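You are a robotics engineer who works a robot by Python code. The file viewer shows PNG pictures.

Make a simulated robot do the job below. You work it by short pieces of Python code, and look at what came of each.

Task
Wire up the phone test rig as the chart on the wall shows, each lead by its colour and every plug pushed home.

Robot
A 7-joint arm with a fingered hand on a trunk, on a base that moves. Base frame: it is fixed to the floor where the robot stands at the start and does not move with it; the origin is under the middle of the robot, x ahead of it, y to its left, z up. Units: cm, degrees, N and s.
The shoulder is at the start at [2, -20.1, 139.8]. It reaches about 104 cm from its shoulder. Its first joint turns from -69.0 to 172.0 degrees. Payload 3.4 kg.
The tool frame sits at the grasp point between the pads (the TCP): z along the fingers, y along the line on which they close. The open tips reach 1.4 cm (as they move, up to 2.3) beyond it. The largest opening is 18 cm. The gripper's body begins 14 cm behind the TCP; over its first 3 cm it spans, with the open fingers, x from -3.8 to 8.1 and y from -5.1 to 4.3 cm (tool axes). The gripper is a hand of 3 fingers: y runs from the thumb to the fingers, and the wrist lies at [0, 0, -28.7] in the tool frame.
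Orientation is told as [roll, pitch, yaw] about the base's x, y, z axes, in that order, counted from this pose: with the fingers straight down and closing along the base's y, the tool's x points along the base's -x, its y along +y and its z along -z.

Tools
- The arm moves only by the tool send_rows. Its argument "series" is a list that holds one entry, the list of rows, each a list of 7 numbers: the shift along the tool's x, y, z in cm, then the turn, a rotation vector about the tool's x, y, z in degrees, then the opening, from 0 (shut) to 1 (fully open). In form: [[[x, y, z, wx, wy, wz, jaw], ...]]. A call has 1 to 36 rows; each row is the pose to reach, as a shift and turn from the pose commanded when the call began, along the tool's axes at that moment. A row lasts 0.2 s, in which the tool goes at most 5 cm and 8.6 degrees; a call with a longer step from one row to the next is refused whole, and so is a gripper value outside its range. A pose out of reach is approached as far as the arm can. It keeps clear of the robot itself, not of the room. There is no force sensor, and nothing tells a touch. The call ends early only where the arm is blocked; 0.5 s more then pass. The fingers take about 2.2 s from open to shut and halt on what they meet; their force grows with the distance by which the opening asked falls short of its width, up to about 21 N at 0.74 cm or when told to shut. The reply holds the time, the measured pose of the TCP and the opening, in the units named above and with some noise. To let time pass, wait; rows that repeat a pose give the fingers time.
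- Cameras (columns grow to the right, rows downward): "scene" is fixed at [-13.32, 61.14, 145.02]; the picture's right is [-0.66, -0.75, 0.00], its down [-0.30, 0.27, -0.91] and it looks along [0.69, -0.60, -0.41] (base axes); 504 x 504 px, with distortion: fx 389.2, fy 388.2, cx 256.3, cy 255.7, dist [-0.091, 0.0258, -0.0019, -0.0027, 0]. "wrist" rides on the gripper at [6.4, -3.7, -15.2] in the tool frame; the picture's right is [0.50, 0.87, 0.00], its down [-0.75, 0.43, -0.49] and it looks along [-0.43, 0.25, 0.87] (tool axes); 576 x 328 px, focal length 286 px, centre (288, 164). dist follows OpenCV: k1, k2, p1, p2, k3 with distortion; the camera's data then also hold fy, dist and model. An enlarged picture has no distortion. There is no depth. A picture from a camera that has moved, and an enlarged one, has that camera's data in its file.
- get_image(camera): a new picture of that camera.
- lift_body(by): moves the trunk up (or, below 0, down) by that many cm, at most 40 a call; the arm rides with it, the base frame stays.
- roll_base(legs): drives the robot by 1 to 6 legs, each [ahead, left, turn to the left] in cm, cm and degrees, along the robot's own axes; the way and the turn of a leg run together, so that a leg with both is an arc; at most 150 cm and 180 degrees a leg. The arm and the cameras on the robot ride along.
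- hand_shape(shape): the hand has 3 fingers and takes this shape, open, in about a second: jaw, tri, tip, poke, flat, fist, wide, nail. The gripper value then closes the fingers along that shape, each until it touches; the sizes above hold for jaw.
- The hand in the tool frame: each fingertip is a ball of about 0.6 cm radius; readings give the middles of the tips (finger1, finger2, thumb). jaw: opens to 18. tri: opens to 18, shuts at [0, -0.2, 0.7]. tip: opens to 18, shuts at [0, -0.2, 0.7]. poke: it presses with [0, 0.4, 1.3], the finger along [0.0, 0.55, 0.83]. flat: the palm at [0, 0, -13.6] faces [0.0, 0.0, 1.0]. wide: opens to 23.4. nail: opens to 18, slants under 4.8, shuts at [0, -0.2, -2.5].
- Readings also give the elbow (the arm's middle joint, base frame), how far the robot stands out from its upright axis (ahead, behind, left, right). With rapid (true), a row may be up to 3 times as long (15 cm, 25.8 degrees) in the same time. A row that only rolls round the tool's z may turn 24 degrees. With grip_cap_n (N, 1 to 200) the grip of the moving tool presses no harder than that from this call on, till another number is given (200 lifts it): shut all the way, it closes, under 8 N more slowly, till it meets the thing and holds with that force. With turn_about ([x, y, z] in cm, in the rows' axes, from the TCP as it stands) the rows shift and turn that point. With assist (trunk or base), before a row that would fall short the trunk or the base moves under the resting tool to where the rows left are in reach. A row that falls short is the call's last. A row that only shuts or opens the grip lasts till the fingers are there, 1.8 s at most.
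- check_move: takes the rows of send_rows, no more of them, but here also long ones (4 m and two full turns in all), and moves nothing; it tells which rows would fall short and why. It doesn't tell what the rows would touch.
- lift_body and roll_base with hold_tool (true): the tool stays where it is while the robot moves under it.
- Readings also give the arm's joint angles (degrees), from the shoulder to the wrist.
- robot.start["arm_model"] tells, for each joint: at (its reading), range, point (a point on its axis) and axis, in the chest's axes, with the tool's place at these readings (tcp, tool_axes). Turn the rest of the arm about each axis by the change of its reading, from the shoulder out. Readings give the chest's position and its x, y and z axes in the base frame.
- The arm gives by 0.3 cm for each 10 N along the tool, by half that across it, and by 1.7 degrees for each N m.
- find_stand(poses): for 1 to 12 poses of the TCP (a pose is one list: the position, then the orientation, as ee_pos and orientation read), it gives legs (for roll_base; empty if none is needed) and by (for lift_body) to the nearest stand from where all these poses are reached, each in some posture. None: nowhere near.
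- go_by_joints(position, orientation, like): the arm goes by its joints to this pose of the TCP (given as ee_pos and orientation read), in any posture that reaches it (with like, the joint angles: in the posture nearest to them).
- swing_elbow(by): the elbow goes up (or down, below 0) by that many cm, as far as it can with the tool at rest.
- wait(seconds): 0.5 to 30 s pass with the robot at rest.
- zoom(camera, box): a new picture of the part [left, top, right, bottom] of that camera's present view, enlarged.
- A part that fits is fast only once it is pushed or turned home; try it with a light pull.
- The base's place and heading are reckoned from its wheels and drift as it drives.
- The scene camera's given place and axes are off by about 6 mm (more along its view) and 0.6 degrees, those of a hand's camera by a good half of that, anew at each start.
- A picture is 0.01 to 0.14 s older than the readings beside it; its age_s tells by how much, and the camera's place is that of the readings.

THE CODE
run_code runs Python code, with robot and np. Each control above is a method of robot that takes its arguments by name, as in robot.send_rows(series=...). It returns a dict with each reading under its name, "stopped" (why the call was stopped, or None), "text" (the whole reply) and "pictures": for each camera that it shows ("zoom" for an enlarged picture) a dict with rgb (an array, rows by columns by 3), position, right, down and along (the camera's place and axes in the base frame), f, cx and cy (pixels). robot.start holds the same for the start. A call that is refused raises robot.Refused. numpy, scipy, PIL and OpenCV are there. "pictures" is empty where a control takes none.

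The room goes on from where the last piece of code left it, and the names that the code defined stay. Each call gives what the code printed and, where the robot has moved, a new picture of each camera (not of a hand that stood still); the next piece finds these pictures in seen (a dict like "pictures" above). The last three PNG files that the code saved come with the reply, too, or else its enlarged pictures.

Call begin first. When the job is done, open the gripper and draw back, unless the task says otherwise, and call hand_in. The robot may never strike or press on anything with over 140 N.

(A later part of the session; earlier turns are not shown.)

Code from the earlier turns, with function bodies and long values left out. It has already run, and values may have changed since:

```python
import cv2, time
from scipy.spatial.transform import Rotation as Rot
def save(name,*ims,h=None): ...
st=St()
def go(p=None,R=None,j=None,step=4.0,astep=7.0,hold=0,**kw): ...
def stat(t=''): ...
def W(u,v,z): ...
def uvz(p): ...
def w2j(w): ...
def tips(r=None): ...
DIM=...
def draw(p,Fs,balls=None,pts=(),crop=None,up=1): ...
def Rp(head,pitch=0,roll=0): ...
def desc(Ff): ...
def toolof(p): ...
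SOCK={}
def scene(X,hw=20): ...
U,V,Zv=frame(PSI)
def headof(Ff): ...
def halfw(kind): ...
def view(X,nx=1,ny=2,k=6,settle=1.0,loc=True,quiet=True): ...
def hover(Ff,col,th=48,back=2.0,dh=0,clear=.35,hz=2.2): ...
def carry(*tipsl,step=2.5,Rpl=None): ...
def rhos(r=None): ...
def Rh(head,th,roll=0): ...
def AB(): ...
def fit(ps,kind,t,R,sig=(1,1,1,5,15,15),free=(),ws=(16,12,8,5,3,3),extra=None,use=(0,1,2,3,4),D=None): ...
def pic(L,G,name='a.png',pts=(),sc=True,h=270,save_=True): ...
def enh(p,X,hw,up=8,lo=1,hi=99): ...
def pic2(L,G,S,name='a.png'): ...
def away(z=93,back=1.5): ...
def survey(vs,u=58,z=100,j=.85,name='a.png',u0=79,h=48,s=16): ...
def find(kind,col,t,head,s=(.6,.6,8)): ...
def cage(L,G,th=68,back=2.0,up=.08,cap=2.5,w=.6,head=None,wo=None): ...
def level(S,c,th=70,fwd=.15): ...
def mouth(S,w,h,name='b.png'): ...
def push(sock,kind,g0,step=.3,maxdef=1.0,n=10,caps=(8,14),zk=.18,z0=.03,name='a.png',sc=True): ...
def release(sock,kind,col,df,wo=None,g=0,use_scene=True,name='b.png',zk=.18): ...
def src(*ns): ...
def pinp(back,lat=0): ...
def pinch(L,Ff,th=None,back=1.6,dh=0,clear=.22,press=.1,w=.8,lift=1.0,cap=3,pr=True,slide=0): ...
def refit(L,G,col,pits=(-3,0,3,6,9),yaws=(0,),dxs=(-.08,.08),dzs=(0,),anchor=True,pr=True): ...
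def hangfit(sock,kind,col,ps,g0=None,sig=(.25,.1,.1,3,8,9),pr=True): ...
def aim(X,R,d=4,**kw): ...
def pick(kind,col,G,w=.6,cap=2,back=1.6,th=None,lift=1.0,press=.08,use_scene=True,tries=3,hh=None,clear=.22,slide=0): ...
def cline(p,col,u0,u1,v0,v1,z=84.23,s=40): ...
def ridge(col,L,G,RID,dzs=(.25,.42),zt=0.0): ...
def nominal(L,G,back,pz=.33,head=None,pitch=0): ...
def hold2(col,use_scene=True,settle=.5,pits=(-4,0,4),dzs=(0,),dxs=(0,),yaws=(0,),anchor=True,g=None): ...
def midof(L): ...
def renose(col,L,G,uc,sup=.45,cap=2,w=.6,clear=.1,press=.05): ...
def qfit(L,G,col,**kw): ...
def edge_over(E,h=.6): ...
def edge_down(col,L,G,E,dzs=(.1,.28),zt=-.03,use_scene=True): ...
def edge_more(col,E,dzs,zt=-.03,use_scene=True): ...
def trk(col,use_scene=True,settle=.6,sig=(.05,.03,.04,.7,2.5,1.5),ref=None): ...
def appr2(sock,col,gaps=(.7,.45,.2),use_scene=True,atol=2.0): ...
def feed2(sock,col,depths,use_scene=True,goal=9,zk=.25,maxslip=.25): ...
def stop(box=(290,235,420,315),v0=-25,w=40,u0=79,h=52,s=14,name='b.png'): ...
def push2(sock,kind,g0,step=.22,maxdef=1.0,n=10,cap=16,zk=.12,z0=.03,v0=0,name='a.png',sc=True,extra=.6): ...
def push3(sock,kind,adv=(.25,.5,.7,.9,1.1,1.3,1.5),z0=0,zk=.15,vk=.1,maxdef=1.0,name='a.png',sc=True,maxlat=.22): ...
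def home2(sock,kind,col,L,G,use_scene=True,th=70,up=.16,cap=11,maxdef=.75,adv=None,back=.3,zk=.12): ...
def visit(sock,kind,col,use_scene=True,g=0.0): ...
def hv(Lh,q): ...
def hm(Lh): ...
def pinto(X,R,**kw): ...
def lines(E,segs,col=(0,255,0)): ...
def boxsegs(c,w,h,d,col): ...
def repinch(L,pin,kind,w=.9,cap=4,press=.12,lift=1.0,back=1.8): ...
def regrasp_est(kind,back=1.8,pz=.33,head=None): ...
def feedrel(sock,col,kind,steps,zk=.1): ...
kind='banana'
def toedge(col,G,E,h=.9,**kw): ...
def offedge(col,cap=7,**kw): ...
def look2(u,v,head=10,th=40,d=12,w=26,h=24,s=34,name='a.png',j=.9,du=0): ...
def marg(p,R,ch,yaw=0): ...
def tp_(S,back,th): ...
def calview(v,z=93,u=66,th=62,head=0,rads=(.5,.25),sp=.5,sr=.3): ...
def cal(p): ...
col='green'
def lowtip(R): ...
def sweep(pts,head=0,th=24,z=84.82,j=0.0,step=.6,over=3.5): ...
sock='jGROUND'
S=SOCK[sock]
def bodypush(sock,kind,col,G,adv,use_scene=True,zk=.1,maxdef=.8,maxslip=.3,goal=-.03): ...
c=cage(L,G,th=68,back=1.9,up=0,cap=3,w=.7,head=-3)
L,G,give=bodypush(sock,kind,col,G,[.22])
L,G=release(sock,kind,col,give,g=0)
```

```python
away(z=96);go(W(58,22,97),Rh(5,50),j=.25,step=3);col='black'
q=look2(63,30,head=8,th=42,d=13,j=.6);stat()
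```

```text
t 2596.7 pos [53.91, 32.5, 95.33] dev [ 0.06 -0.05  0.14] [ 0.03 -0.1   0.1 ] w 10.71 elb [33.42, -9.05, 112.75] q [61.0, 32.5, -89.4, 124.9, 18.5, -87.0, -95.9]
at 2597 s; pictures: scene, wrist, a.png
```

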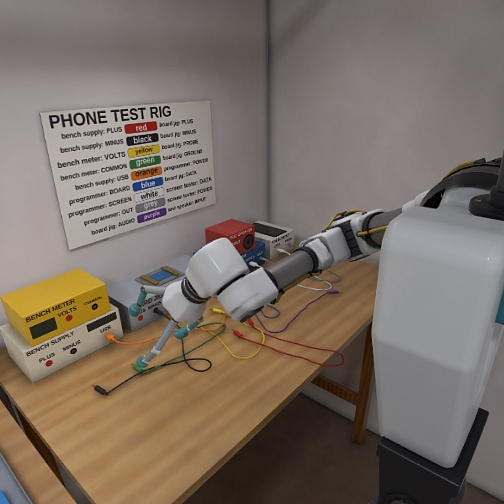

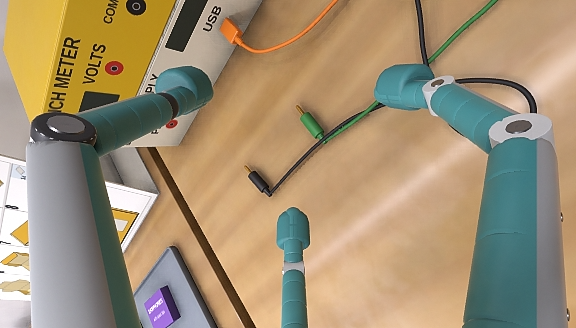

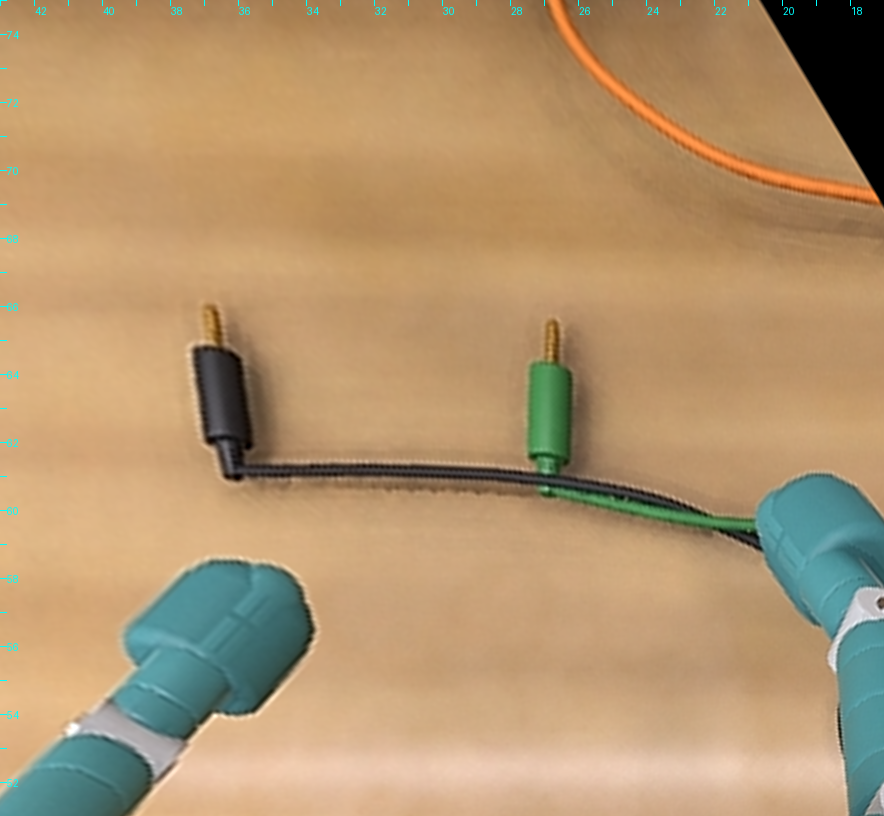

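```python
sock='uMINUS';S=SOCK[sock]
aim(W(63,36.4,84.6),Rh(9,50),d=6,j=.25,step=2,astep=5)
L,G=find(kind,col,W(64.6,36.6,84.6),9,s=(.4,.3,6))
L,G=hover(G,col,th=52,back=1.75)
pinch(L,G,th=52,back=1.75,press=.24,w=.8,cap=2.5,lift=0)
go(grip_cap_n=4,hold=2);print(tips(),rhos());go(st.p+[0,0,1.3],step=.4)
L,G=hold2(col,pits=(0,3),dzs=(-.15,0),dxs=(0,),yaws=(0,));pic(L,G)
```

```text
find sh [64.49 36.54 84.6 ] head 8.3 pitch -0.1 roll -0.0 n [158, 70] inl [0.82, 0.84]
hover sh [64.49 36.51 84.61] head 8.2 pitch -0.1 roll -0.0 n [192] inl [0.88] sd [0.02 0.01 0.02 0.01 0.31 0.17]
 shut t 2606.9 z [84.77 84.73 85.79] [1.14 1.09 0.9 ] 1.22 dev [0.11 0.04 0.05]
[[63.03 35.43 84.81]
 [62.65 37.38 84.71]
 [63.55 36.55 85.75]] [1.01 1.07 0.9 ]
pin [-1.69 -0.04  0.48]
   sh [64.53 36.54 85.35] head 9.7 pitch -2.6 roll 0.1 n [55, 19] inl [0.85, 0.84] tip [65.98 36.79 85.28] [1.01 1.07 0.86]
at 2609 s; pictures: scene, wrist, a.png
```

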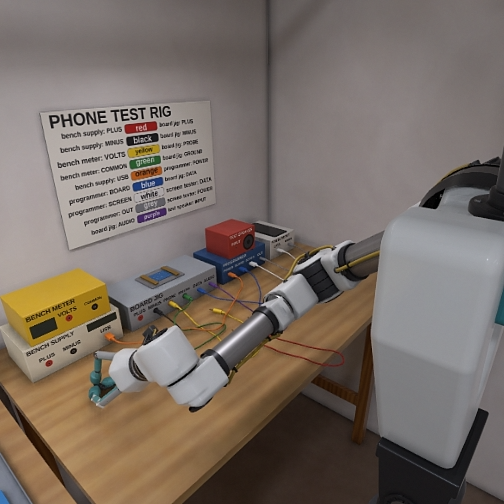

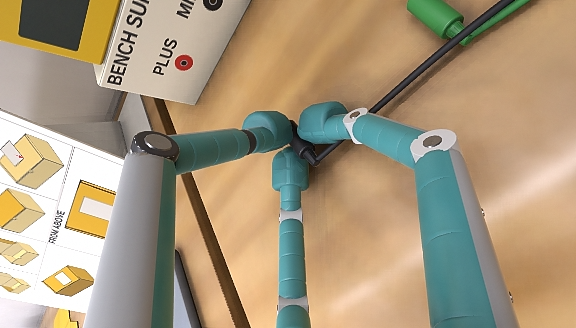

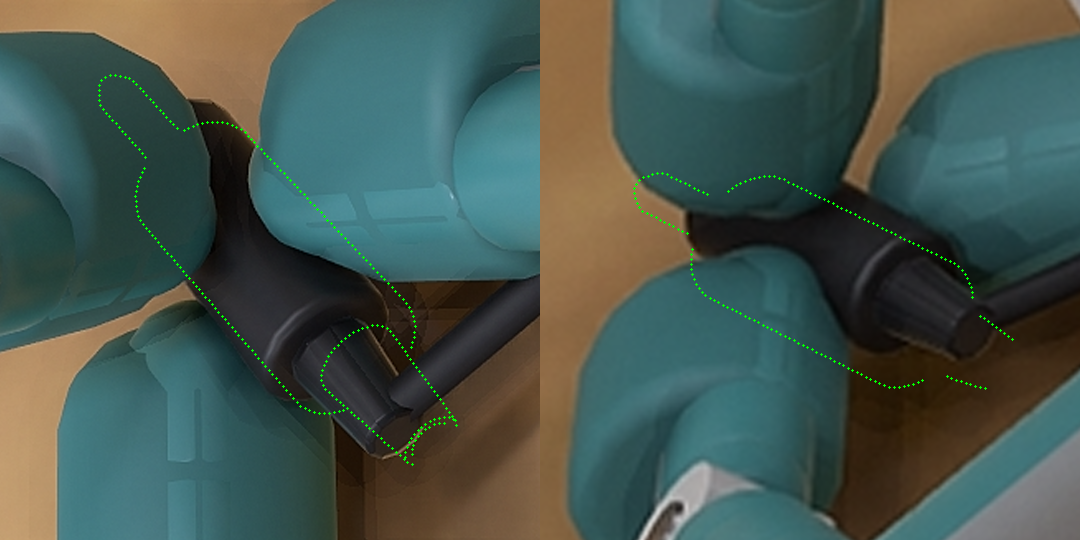

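```python
def gfit(L,G,col,backs=(1.7,1.95),pzs=(.05,.2,.35),pits=(0,5),yaws=(0,),head=None,pr=True):
    kind=G['kind'];ps=G['ps'];tp,tR=toolof(L);mid=tp+tR@np.array(st.r['fingertips'])[AB()].mean(0);st.col=col;res=[]
    hd=headof(G) if head is None else head;R0=G['R']
    for b in backs:
     for pz in pzs:
      for dp in pits:
       for dy in yaws:
        R=Rp(hd+dy,dp)@Rot.from_euler('x',np.degrees(np.arctan2(R0[2,1],R0[2,2])),degrees=True).as_matrix();t=mid-R@[-b,0,pz]
        pri=lambda a,B:np.r_[(B.T@(mid-a))[1]/.06,(Rot.from_matrix(R.T@B).as_rotvec(degrees=True)[0])/(.01 if 'R' in DIM[kind] else 3)]
        H=fit(ps,kind,t,R,sig=(9,9,9,90,90,90),ws=(8,5,3,2),extra=pri);sc=sum(n*i*w for n,i,w in zip(H['n'],H['inl'],(1,2)));res.append((sc,H))
    res.sort(key=lambda a:-a[0]);H=res[0][1];H['ps']=ps;H['g']=dict(kind=kind,t=tR.T@(H['t']-tp),R=tR.T@H['R']);H['tip']=H['t']+H['R'][:,0]*DIM[kind]['l'];H['pin']=H['R'].T@(mid-H['t'])
    st.g=H['g'];st.ref=dict(H['g'])
    if pr: print([round(r[0]) for r in res[:6]],desc(H).split(' sd')[0],'pin',H['pin'],rhos())
    return H
def shot(kind,use_scene=True,settle=.5):
    g=st.g;L=view(st.p+st.R@g['t']-1.3*st.R@g['R'][:,0],1,1,4.6,settle=settle);tp,tR=toolof(L)
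    ps=[L]+([scene(tp)] if use_scene else [])
    if use_scene: ps[1]['inner']=False;ps[1]['wt']=1.6
    return L,dict(kind=kind,t=tp+tR@g['t'],R=tR@g['R'],ps=ps)
G=gfit(L,G,col,head=8);pic(L,G)
```

```text
[117, 116, 114, 111, 109, 96] sh [64.65 36.44 85.61] head 7.1 pitch -3.6 roll 0.0 n [89, 25] inl [0.87, 0.8] pin [-1.78  0.    0.18] [1.01 1.07 0.86]
at 2609 s; pictures: a.png
```

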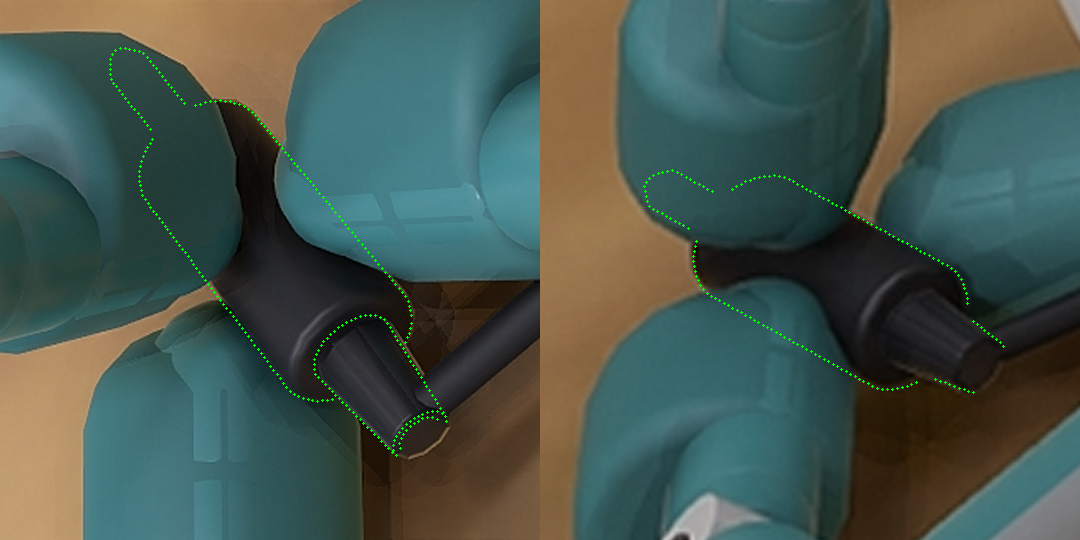

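```python
carry(W(67.5,36.3,87.3),step=.8,Rpl=Rp(5,-1));carry(S-4*U,step=.8)
L,G=shot(kind);G=gfit(L,G,col,backs=(1.8,),pzs=(.1,.25),pits=(-3,0,4));pic(L,G);stat()
```

```text
[113, 112, 109, 108, 105, 104] sh [71.8  34.8  87.04] head 0.8 pitch 0.2 roll -0.4 n [85, 21] inl [0.86, 0.95] pin [-1.76 -0.01  0.1 ] [1.14 1.07 0.86]
 t 2613.4 pos [63.9, 44.72, 87.85] dev [ 0.07 -0.01 -0.11] [-0.52 -0.04  0.22] w 1.09 elb [33.65, 5.22, 108.21] q [57.3, 10.4, -95.9, 86.2, -0.5, -74.8, -85.4]
at 2613 s; pictures: scene, wrist, a.png
```

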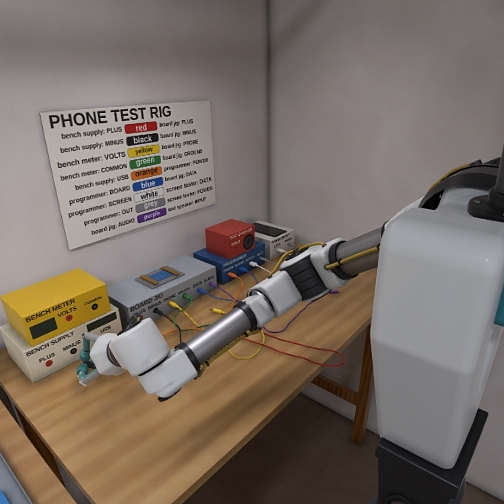

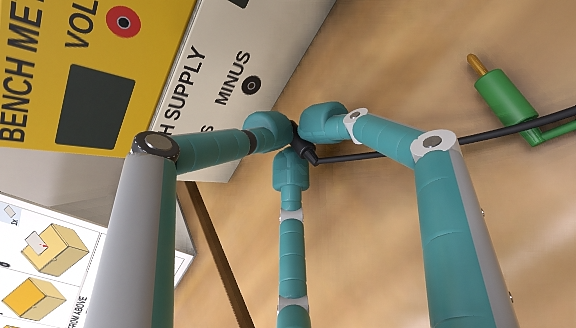

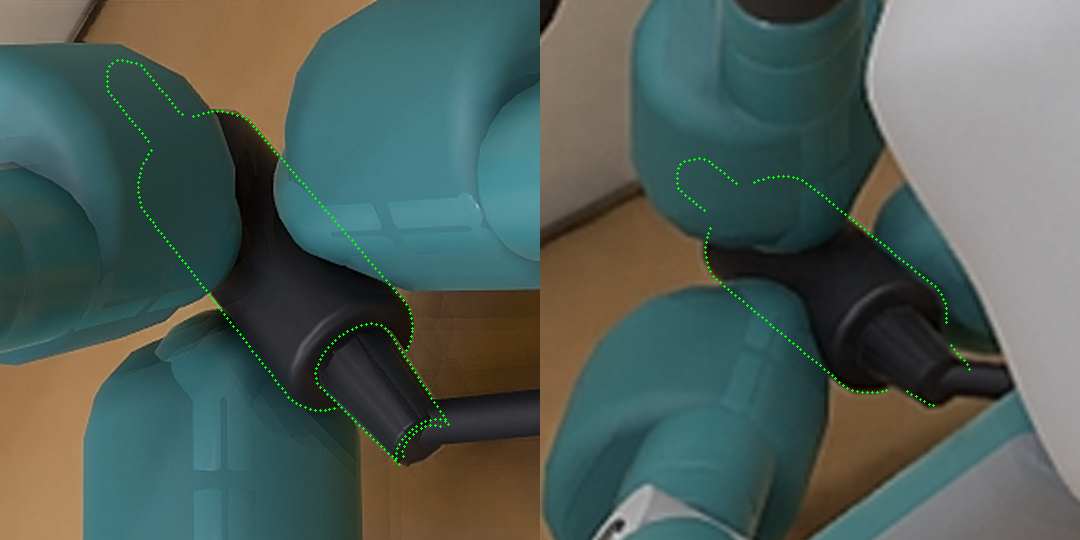

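```python
Zs=scene(S);save('b.png',draw(enh(Zs,S,60,5),[],pts=[S,S+.8*V,S-.8*V,S+.8*Zv,S-.8*Zv]))
L,G=appr2(sock,col);pic(L,G,'c.png',pts=[S]);st.ref=dict(st.g)
```

```text
appr [-0.72  0.03 -0.05] dtip [0.   0.02 0.02] drot [ 0.  -0.2  0.1] [82, 18] [0.89, 0.89]
 appr [-0.42 -0.03 -0.  ] dtip [-0.    0.02  0.02] drot [ 0.  -0.1  0.1] [84, 17] [0.86, 0.88]
 appr [-0.17 -0.03 -0.03] dtip [-0.    0.02  0.01] drot [0.  0.1 0.1] [87, 16] [0.9, 0.94]
at 2620 s; pictures: scene, wrist, b.png, c.png
```

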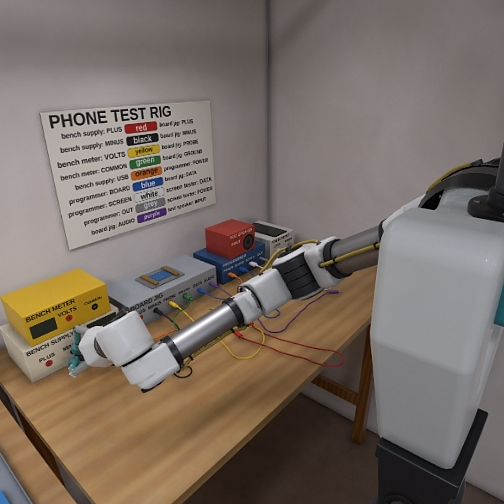

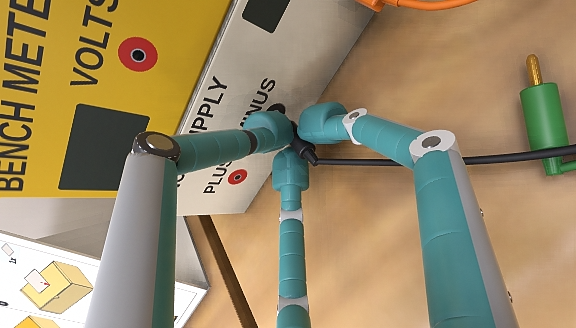

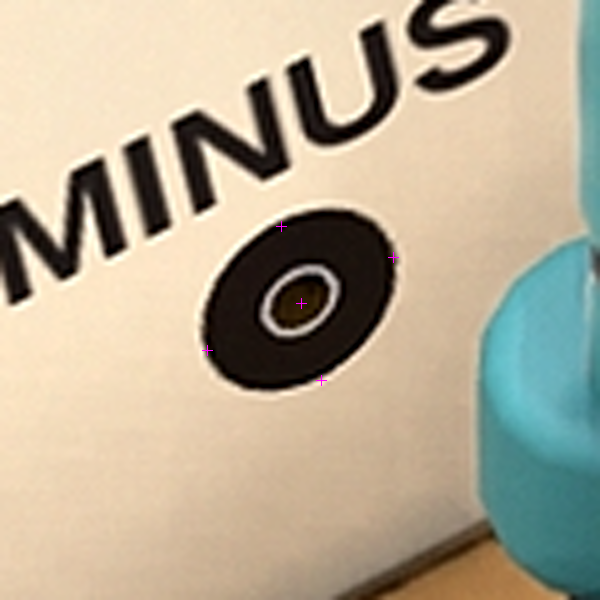

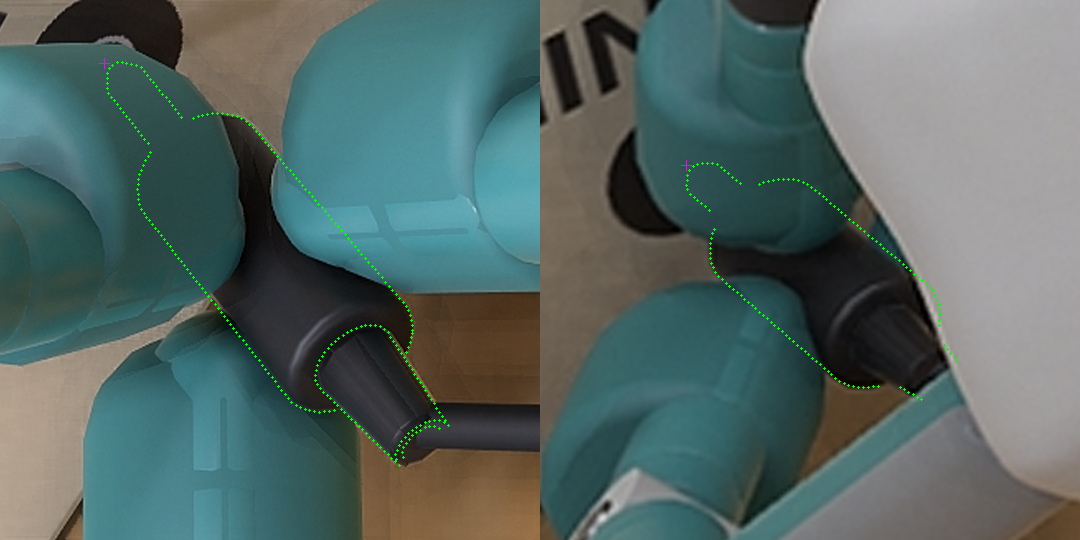

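```python
def feed3(sock,col,depths,use_scene=True,goal=.8,zk=.1,maxslip=.18):
    S=SOCK[sock];ims=[];give=0;ref0=dict(st.ref)
    for d in depths:
        go(S+d*U-st.off+Zv*zk*give,step=.12,hold=1);L,G=shot(ref0['kind'],use_scene);G=refit(L,G,col,pits=(0,-3),dxs=(0,.17),dzs=(0,),pr=False)
        tp,tR=toolof(L);l=DIM[G['kind']]['l'];nom=uvz(tp+tR@(ref0['t']+ref0['R'][:,0]*l)-S);give=max(0,d-nom[0]);dep=uvz(G['tip']-S);G['gap']=l-dep[0]
        print(f' feed {d} hand {nom} tip {dep} give {give:.2f}',desc(G).split(' sd')[0][24:],rhos())
        ims.append(np.vstack([cv2.resize(i,(380,380)) for i in pic(L,G,save_=False,sc=use_scene,pts=[S])]))
        if dep[0]>goal or nom[0]-dep[0]>maxslip or G['n'][0]<30 or G['pin'][2]>.4: break
    st.ref=ref0;save('a.png',*ims[-4:]);return L,G,give
L,G,give=feed3(sock,col,[.15,.35,.55])
```

```text
pin [-1.7  -0.02  0.07]
 feed 0.15 hand [ 0.13 -0.01 -0.03] tip [ 0.13 -0.06  0.13] give 0.02 ead -1.1 pitch 2.5 roll -0.2 n [75, 19] inl [0.85, 0.84] [1.1  1.07 0.86]
pin [-1.69 -0.05  0.15]
 feed 0.35 hand [0.36 0.03 0.01] tip [0.34 0.04 0.03] give 0.00 ead -0.4 pitch 0.8 roll -0.3 n [80, 13] inl [0.94, 0.69] [1.1  1.07 0.77]
pin [-1.72 -0.03  0.1 ]
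 feed 0.55 hand [ 0.45  0.02 -0.03] tip [0.42 0.04 0.01] give 0.10 ead 0.1 pitch 1.5 roll -0.3 n [89, 12] inl [0.94, 0.67] [1.14 1.07 0.77]
at 2624 s; pictures: scene, wrist, a.png
```

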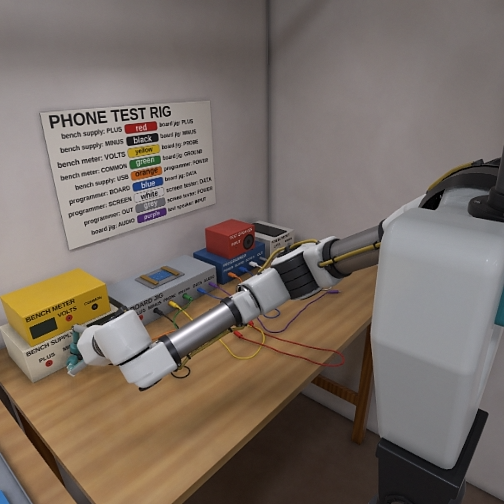

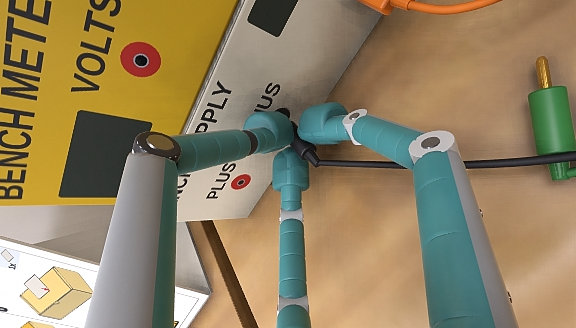

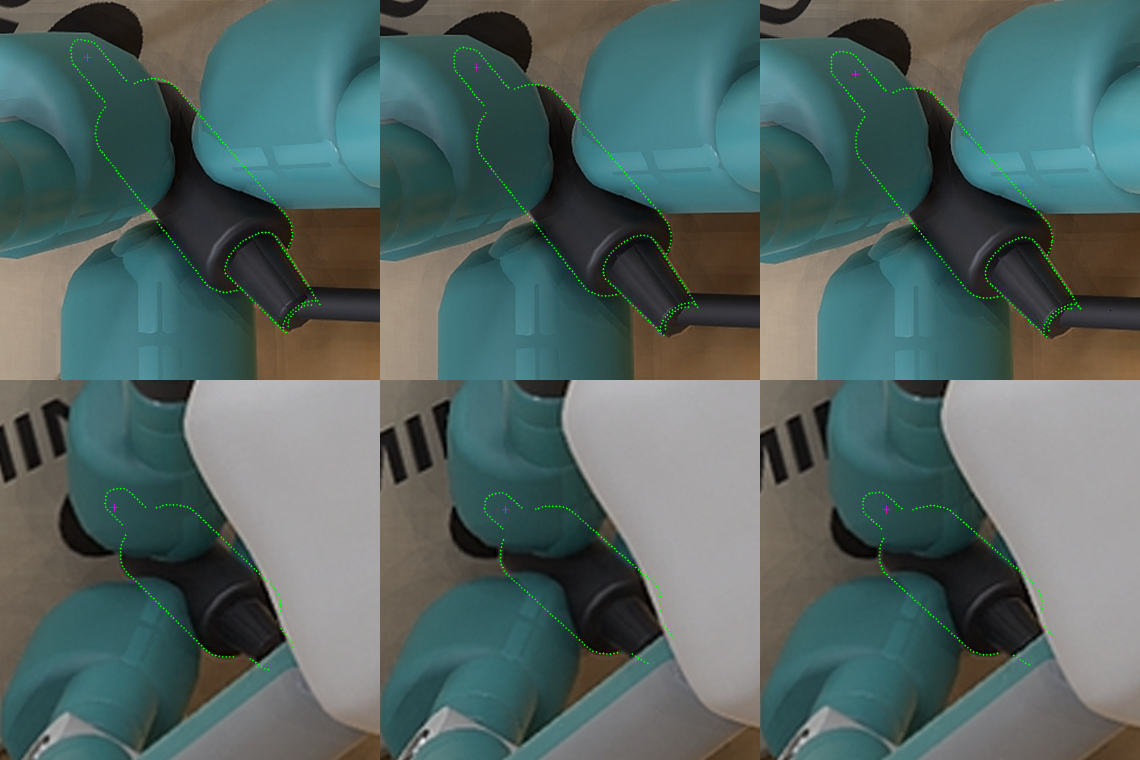

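```python
go(grip_cap_n=6,hold=2);L,G,give=feed3(sock,col,[.72,.9,1.08],goal=.75)
```

```text
pin [-1.68 -0.03  0.1 ]
 feed 0.72 hand [ 0.58  0.01 -0.01] tip [ 0.52  0.05 -0.01] give 0.14 ead 0.4 pitch 1.1 roll -0.3 n [77, 11] inl [0.96, 0.82] [1.14 1.07 0.77]
pin [-1.69 -0.02  0.11]
 feed 0.9 hand [ 0.82 -0.02  0.03] tip [ 0.77  0.05 -0.01] give 0.08 ead 1.1 pitch 0.5 roll -0.3 n [86, 12] inl [0.94, 0.92] [1.14 1.07 0.77]
at 2628 s; pictures: scene, wrist, a.png
```

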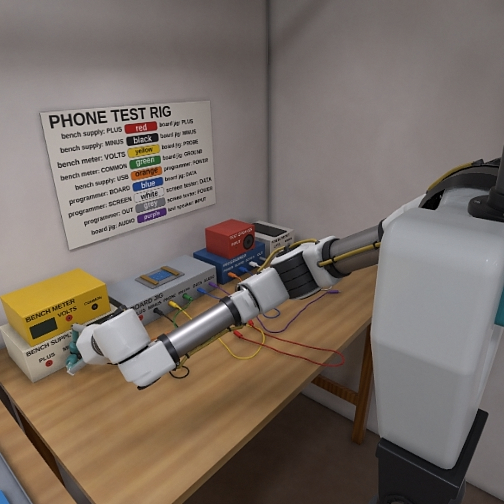

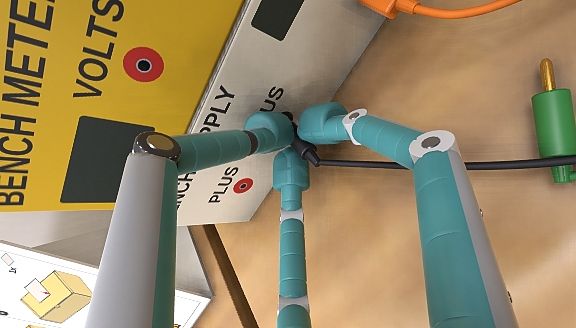

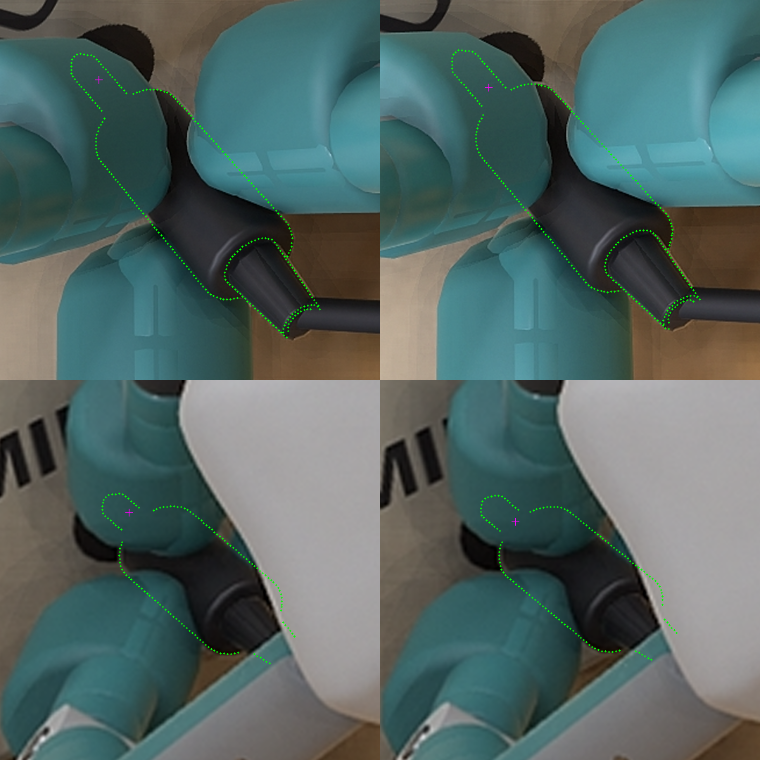

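```python
def hang(sock,kind,col,g0,use_scene=True,name='a.png',op=True):
    S=SOCK[sock]
    if op: go(j=w2j(2*halfw(kind)+1.25),hold=1);go(st.p+W(-.6,0,.2),step=.3)
    L=view(S-2.5*U,1,1,4.2,settle=.6);ps=[L]
    if use_scene: Zs=scene(S-2*U);Zs['inner']=False;ps.append(Zs)
    G=hangfit(sock,kind,col,ps,g0=g0);pic2(L,G,S,name);return L,G
L,G=hang(sock,kind,col,.7)
```

```text
hang gap 0.421 sh [76.83 34.95 87.15] head 0.8 pitch 3.5 roll -0.0 n [86, 60] inl [0.88, 0.63] sd [0.03 0.01 0.03 0.01 0.96 0.47] [113, 105, 104]
at 2631 s; pictures: scene, wrist, a.png
```

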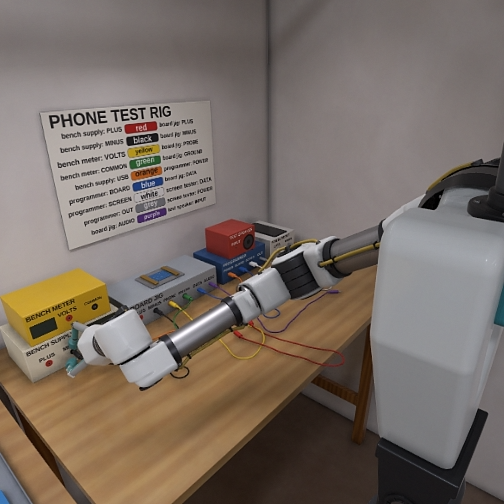

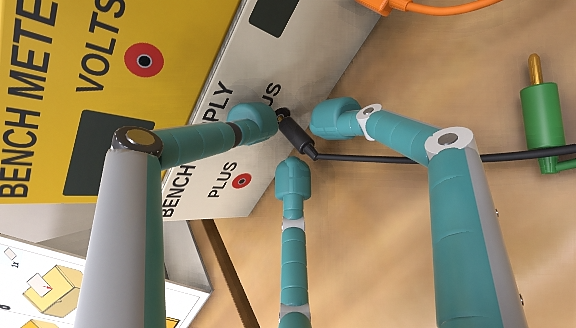

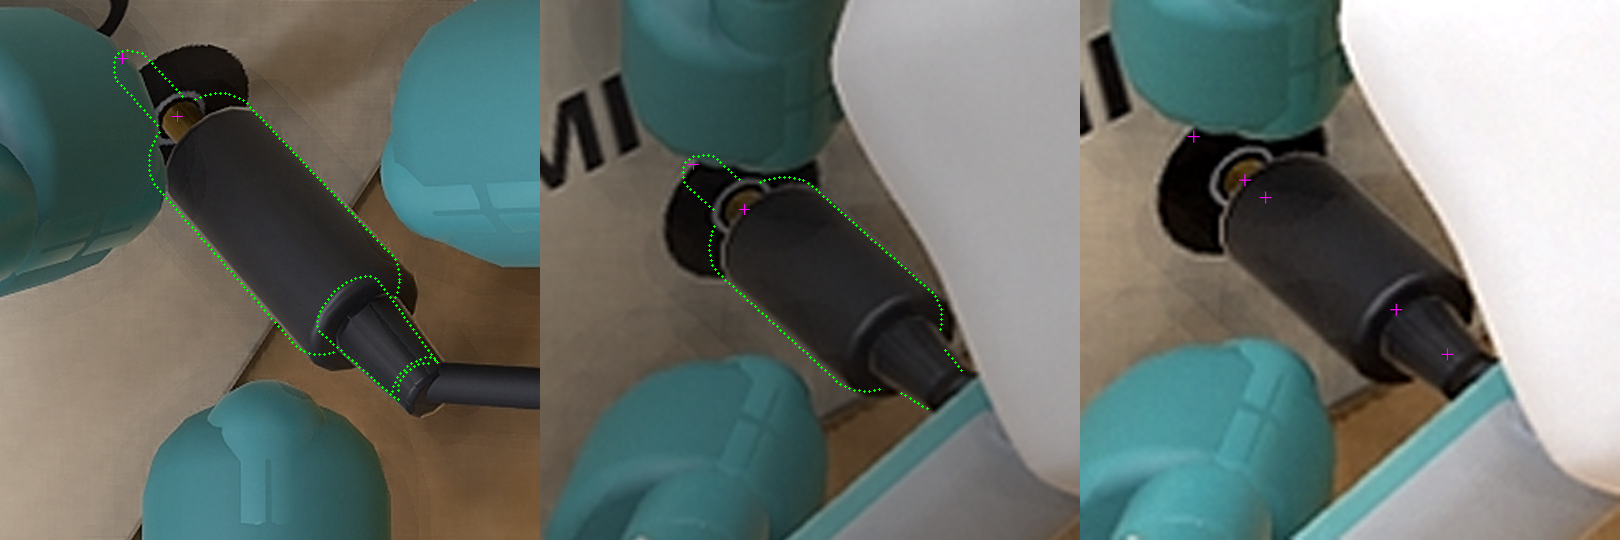

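```python
def efit(sock,kind,col,ps,gs,hp=((0,2),(-4,4),(4,4)),pr=True):
    S=SOCK[sock];st.col=col;res=[]
    def pri(a,B):
        x=a+B[:,0]*((S-a)@U)/(B[:,0]@U);return np.r_[uvz(x-S)[1:]/.04,Rot.from_matrix(Rp(0).T@B).as_rotvec(degrees=True)/[.01 if 'R' in DIM[kind] else 3,20,20]]
    for g in gs:
        for hd,pt in hp:
            R=Rp(hd,pt);G=fit(ps,kind,S-R[:,0]*g,R,sig=(9,9,9,90,90,90),ws=(8,5,3,2),extra=pri,use=(0,2,3,4));res.append((sum(n*i for n,i in zip(G['n'],G['inl'])),G))
    res.sort(key=lambda a:-a[0]);G=res[0][1];G['ps']=ps;G['gap']=(S-G['t'])@U
    if pr: print('gap',round(G['gap'],3),desc(G).split(' sd')[0],[round(r[0]) for r in res[:5]])
    return G
def bodypush(sock,kind,col,G,adv,use_scene=True,zk=.1,maxdef=.8,maxslip=.3,goal=-.03):
    S=SOCK[sock];p0=st.p.copy();give=0;ims=[];g=G['gap'];b0=None
    for d in adv:
        go(p0+d*U+Zv*zk*give,step=.12,hold=1,tol=1.5);L=view(S-2.2*U,1,1,4.4,settle=.5);tp,tR=toolof(L)
        gv=uvz(st.p+st.coff-tp);give=max(0,gv[0]);cen=uvz(tp+tR@[0,0,.71]-S)
        ps=[L]+([scene(S-2*U)] if use_scene else [])
        if use_scene: ps[1]['inner']=False
        gs=sorted(set(np.round(np.clip([g+.15,g,g-.15,g-.3,g-.45],-.08,2),2)))
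        H=efit(sock,kind,col,ps,gs,hp=((0,1),),pr=False);g=H['gap'];back=-cen[0]-g;b0=back if b0 is None else b0
        print(f" push {d} give {gv} centre {cen} gap {g:.2f} back {back:.2f}",desc(H).split(' sd')[0][24:],rhos())
        ims.append(np.vstack([cv2.resize(i,(330,330)) for i in pic(L,H,save_=False,sc=use_scene,pts=[S])]))
        if give>maxdef or b0-back>maxslip or g<goal or abs(cen[1])>.25: break
    save('a.png',*ims[-5:]);return L,H,give
def bodyhome(sock,kind,col,L,G,use_scene=True,th=68,back=1.85,cap=13,fwd=.15):
    S=SOCK[sock];c=cage(L,G,th=th,back=back,up=0,cap=3,w=.7,head=np.clip(headof(G),-6,6)/2);level(S,c,th,fwd)
    go(st.p+[0,0,.05],grip_cap_n=7,hold=2);go(j=w2j(.3),grip_cap_n=cap,hold=2);print(rhos())
    return bodypush(sock,kind,col,G,np.round(np.arange(.15,G['gap']+1.0,.25),2),use_scene=use_scene)
G=efit(sock,kind,col,G['ps'],(.55,.7,.85));pic2(L,G,S,'b.png')
L,G,give=bodyhome(sock,kind,col,L,G)
```

```text
gap 0.641 sh [76.61 34.95 87.15] head 1.2 pitch 3.0 roll -0.0 n [106, 69] inl [0.88, 0.74] [144, 139, 136, 134, 117]
 cage [1.15 1.13 1.21] 1.4 [[74.7, 34.02, 86.55], [74.7, 35.99, 86.58], [75.2, 35.05, 88.29]] [74.76 34.91 87.05]
[0.99 0.96 1.  ]
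 push 0.15 give [ 0.14 -0.02 -0.07] centre [-2.33  0.02  0.12] gap 0.44 back 1.89 ead -1.3 pitch 0.3 roll 0.0 n [80, 16] inl [0.82, 0.69] [0.99 0.96 1.  ]
 push 0.4 give [ 0.27 -0.05 -0.04] centre [-2.21  0.05  0.1 ] gap 0.52 back 1.69 ead 1.5 pitch -0.3 roll 0.0 n [65, 12] inl [0.68, 0.92] [0.99 0.96 1.  ]
 push 0.65 give [ 0.42 -0.08 -0.05] centre [-2.11  0.08  0.12] gap 0.47 back 1.65 ead 1.1 pitch -0.2 roll 0.0 n [62, 11] inl [0.73, 0.73] [1.04 0.96 1.  ]
 push 0.9 give [ 0.53 -0.07 -0.03] centre [-1.97  0.07  0.12] gap 0.29 back 1.67 ead -2.6 pitch 3.9 roll 0.1 n [58, 17] inl [0.84, 0.88] [1.06 1.06 0.9 ]
 push 1.15 give [ 0.45 -0.07  0.01] centre [-1.65  0.07  0.1 ] gap 0.03 back 1.62 ead -0.2 pitch 0.7 roll 0.0 n [63, 15] inl [0.75, 1.0] [1.06 1.06 0.83]
 push 1.4 give [ 0.55 -0.08  0.01] centre [-1.49  0.07  0.09] gap -0.10 back 1.59 ead -1.4 pitch -0.0 roll -0.0 n [65, 14] inl [0.91, 0.86] [1.06 1.06 0.83]
at 2648 s; pictures: scene, wrist, b.png, a.png
```

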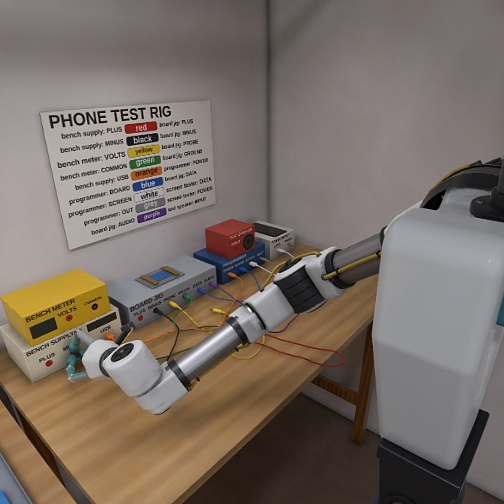

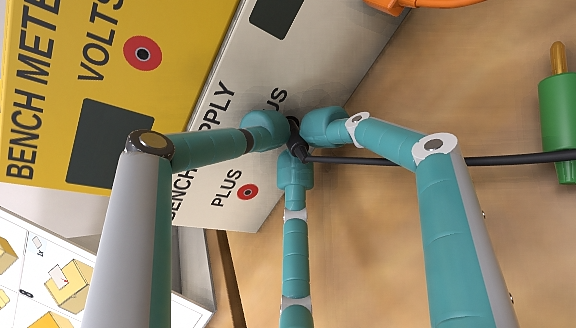

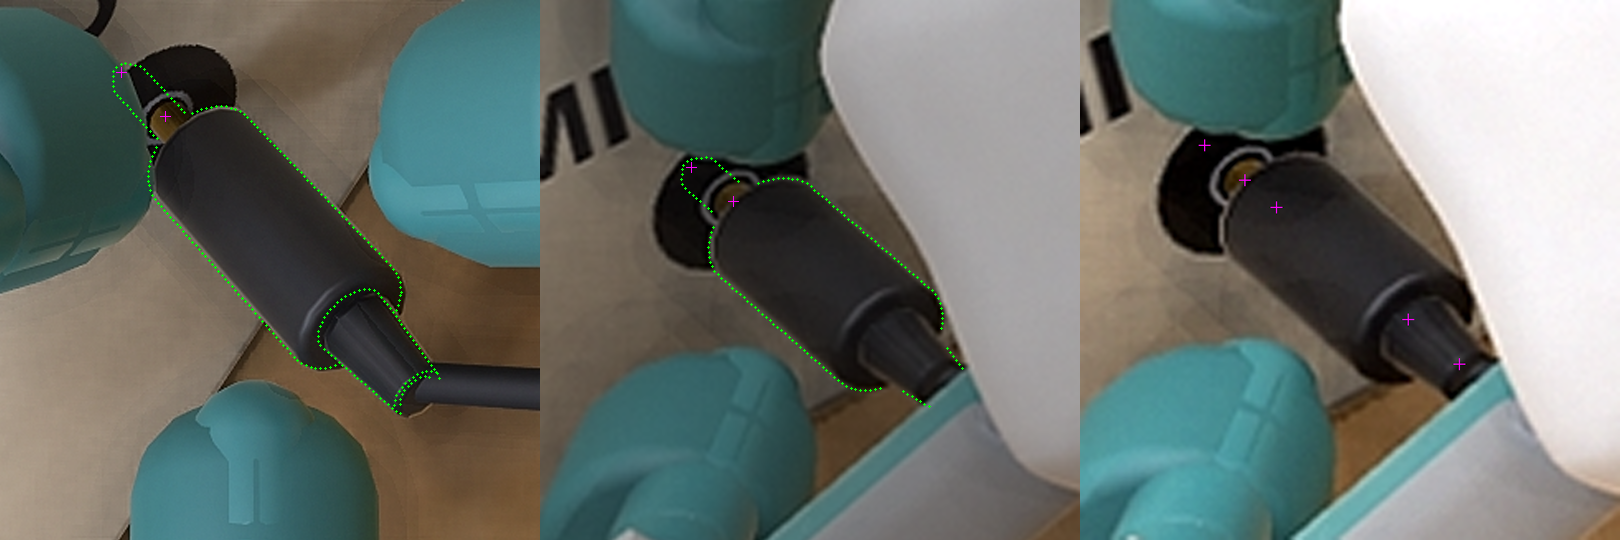

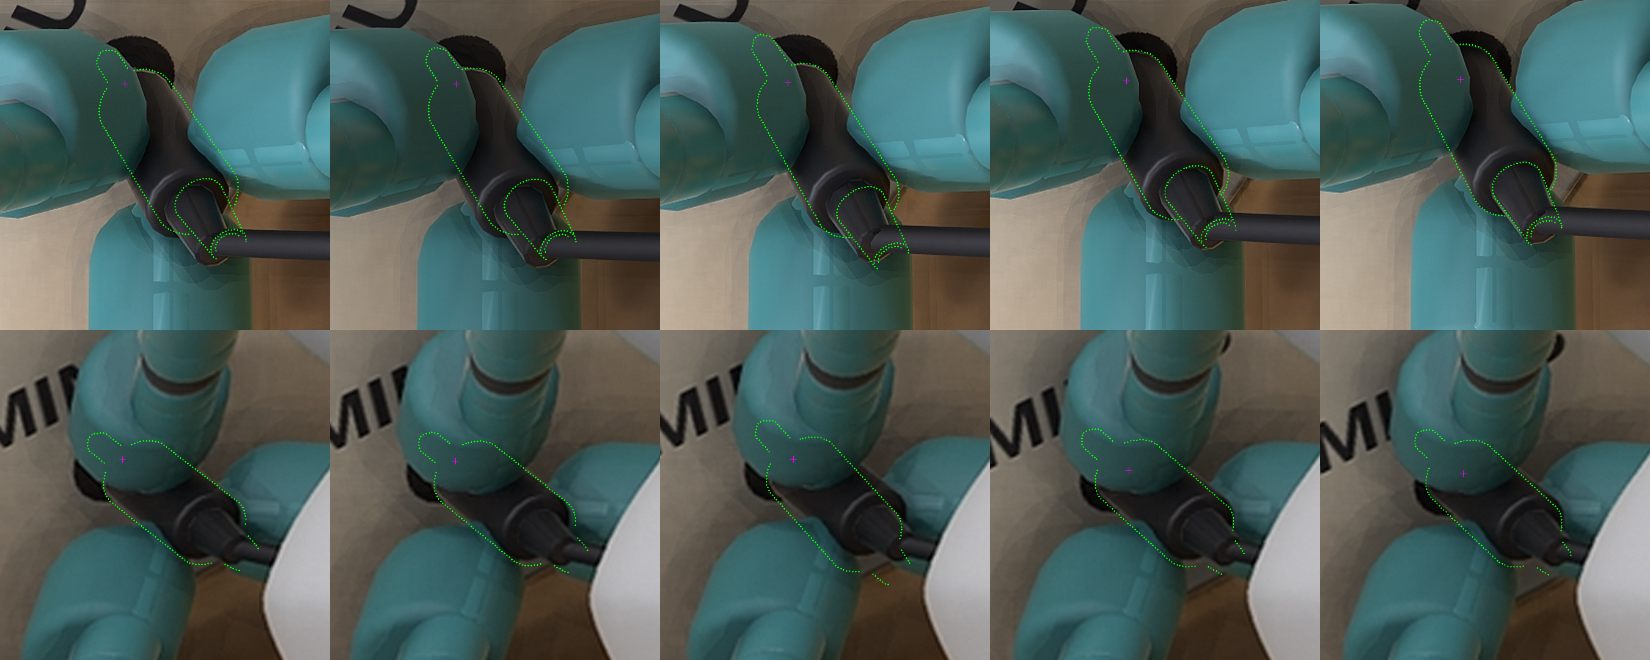

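```python
L,G,give=bodypush(sock,kind,col,G,[.18]);L,G=release(sock,kind,col,give,g=0);G=efit(sock,kind,col,G['ps'],(-.08,.05,.2),hp=((0,1),));pic2(L,G,S,'b.png')
```

```text
push 0.18 give [ 0.68 -0.08  0.01] centre [-1.44  0.08  0.09] gap -0.10 back 1.55 ead -1.7 pitch -0.6 roll -0.0 n [71, 15] inl [0.89, 0.87] [1.06 1.06 0.83]
seat gap -0.095 sh [77.35 34.94 87.19] head -0.2 pitch -0.1 roll -0.0 n [128, 58] inl [0.84, 0.6] sd [0.03 0.01 0.02 0.01 0.47 0.35]
gap -0.11 sh [77.36 34.95 87.18] head -0.2 pitch 0.1 roll 0.0 n [127, 41] inl [0.88, 0.83] [146, 143, 97]
at 2653 s; pictures: scene, wrist, a.png, b.png
```

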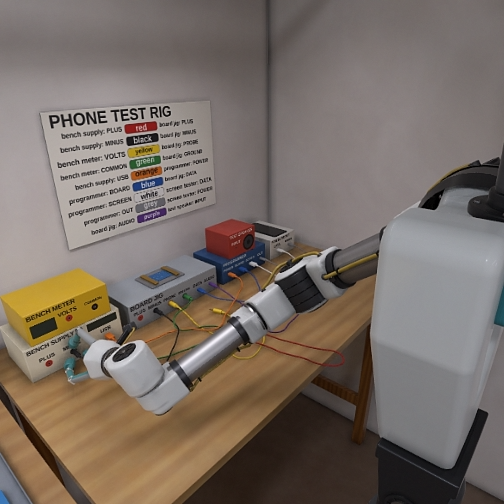

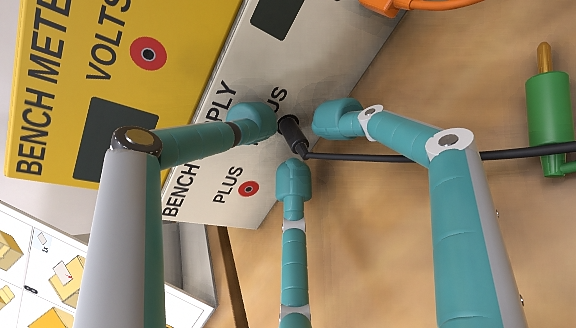

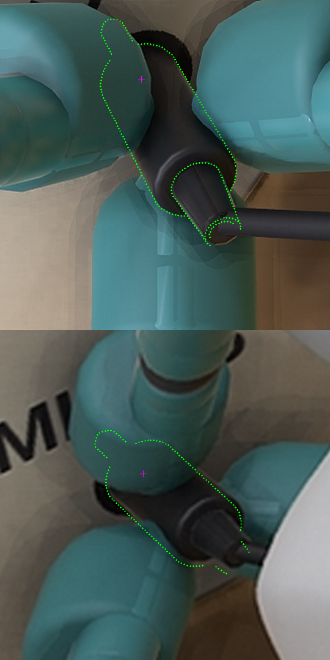

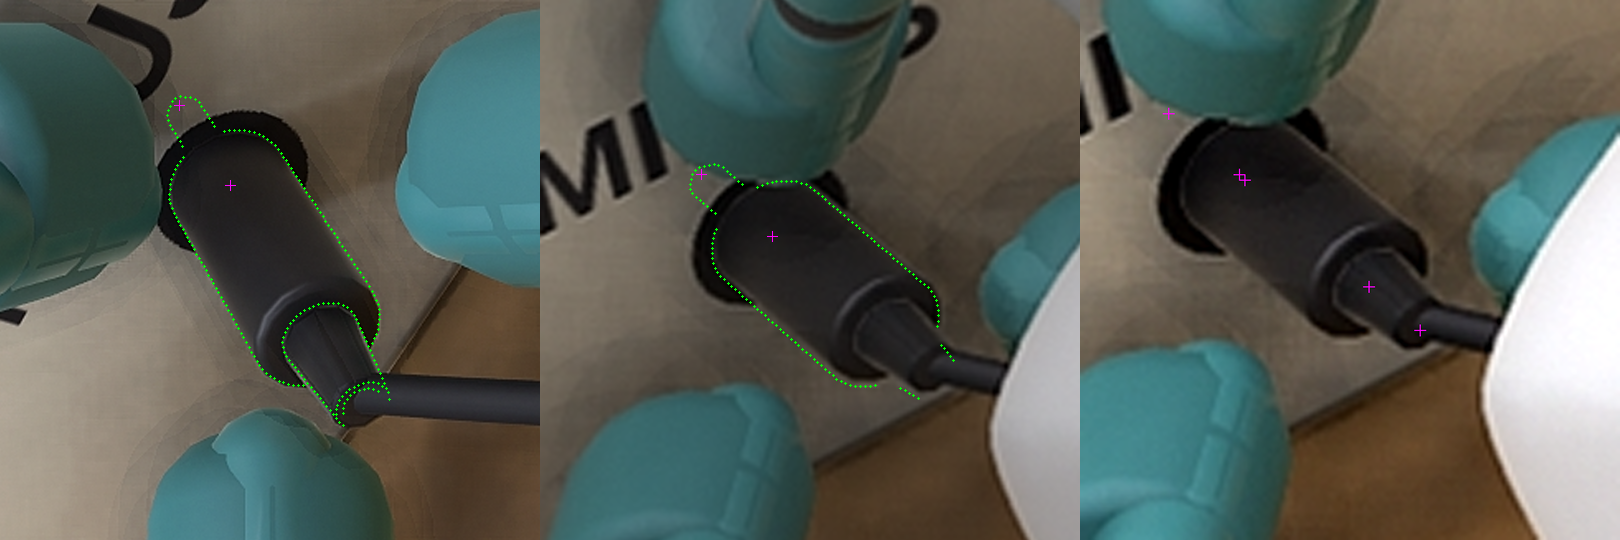

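```python
away(z=96);go(W(58,30,101),Rh(0,40),j=.9,step=3)
P=survey([24,10,-4],u=56,z=103,j=.9,s=22,h=48);stat()
```

```text
t 2666.0 pos [55.95, 4.34, 102.98] dev [-0.03  0.11 -0.02] [-0.08 -0.11  0.2 ] w 16.33 elb [21.92, -27.72, 123.5] q [64.2, 69.5, -68.9, 134.8, 53.6, -80.3, -115.5]
at 2666 s; pictures: scene, wrist, a.png
```

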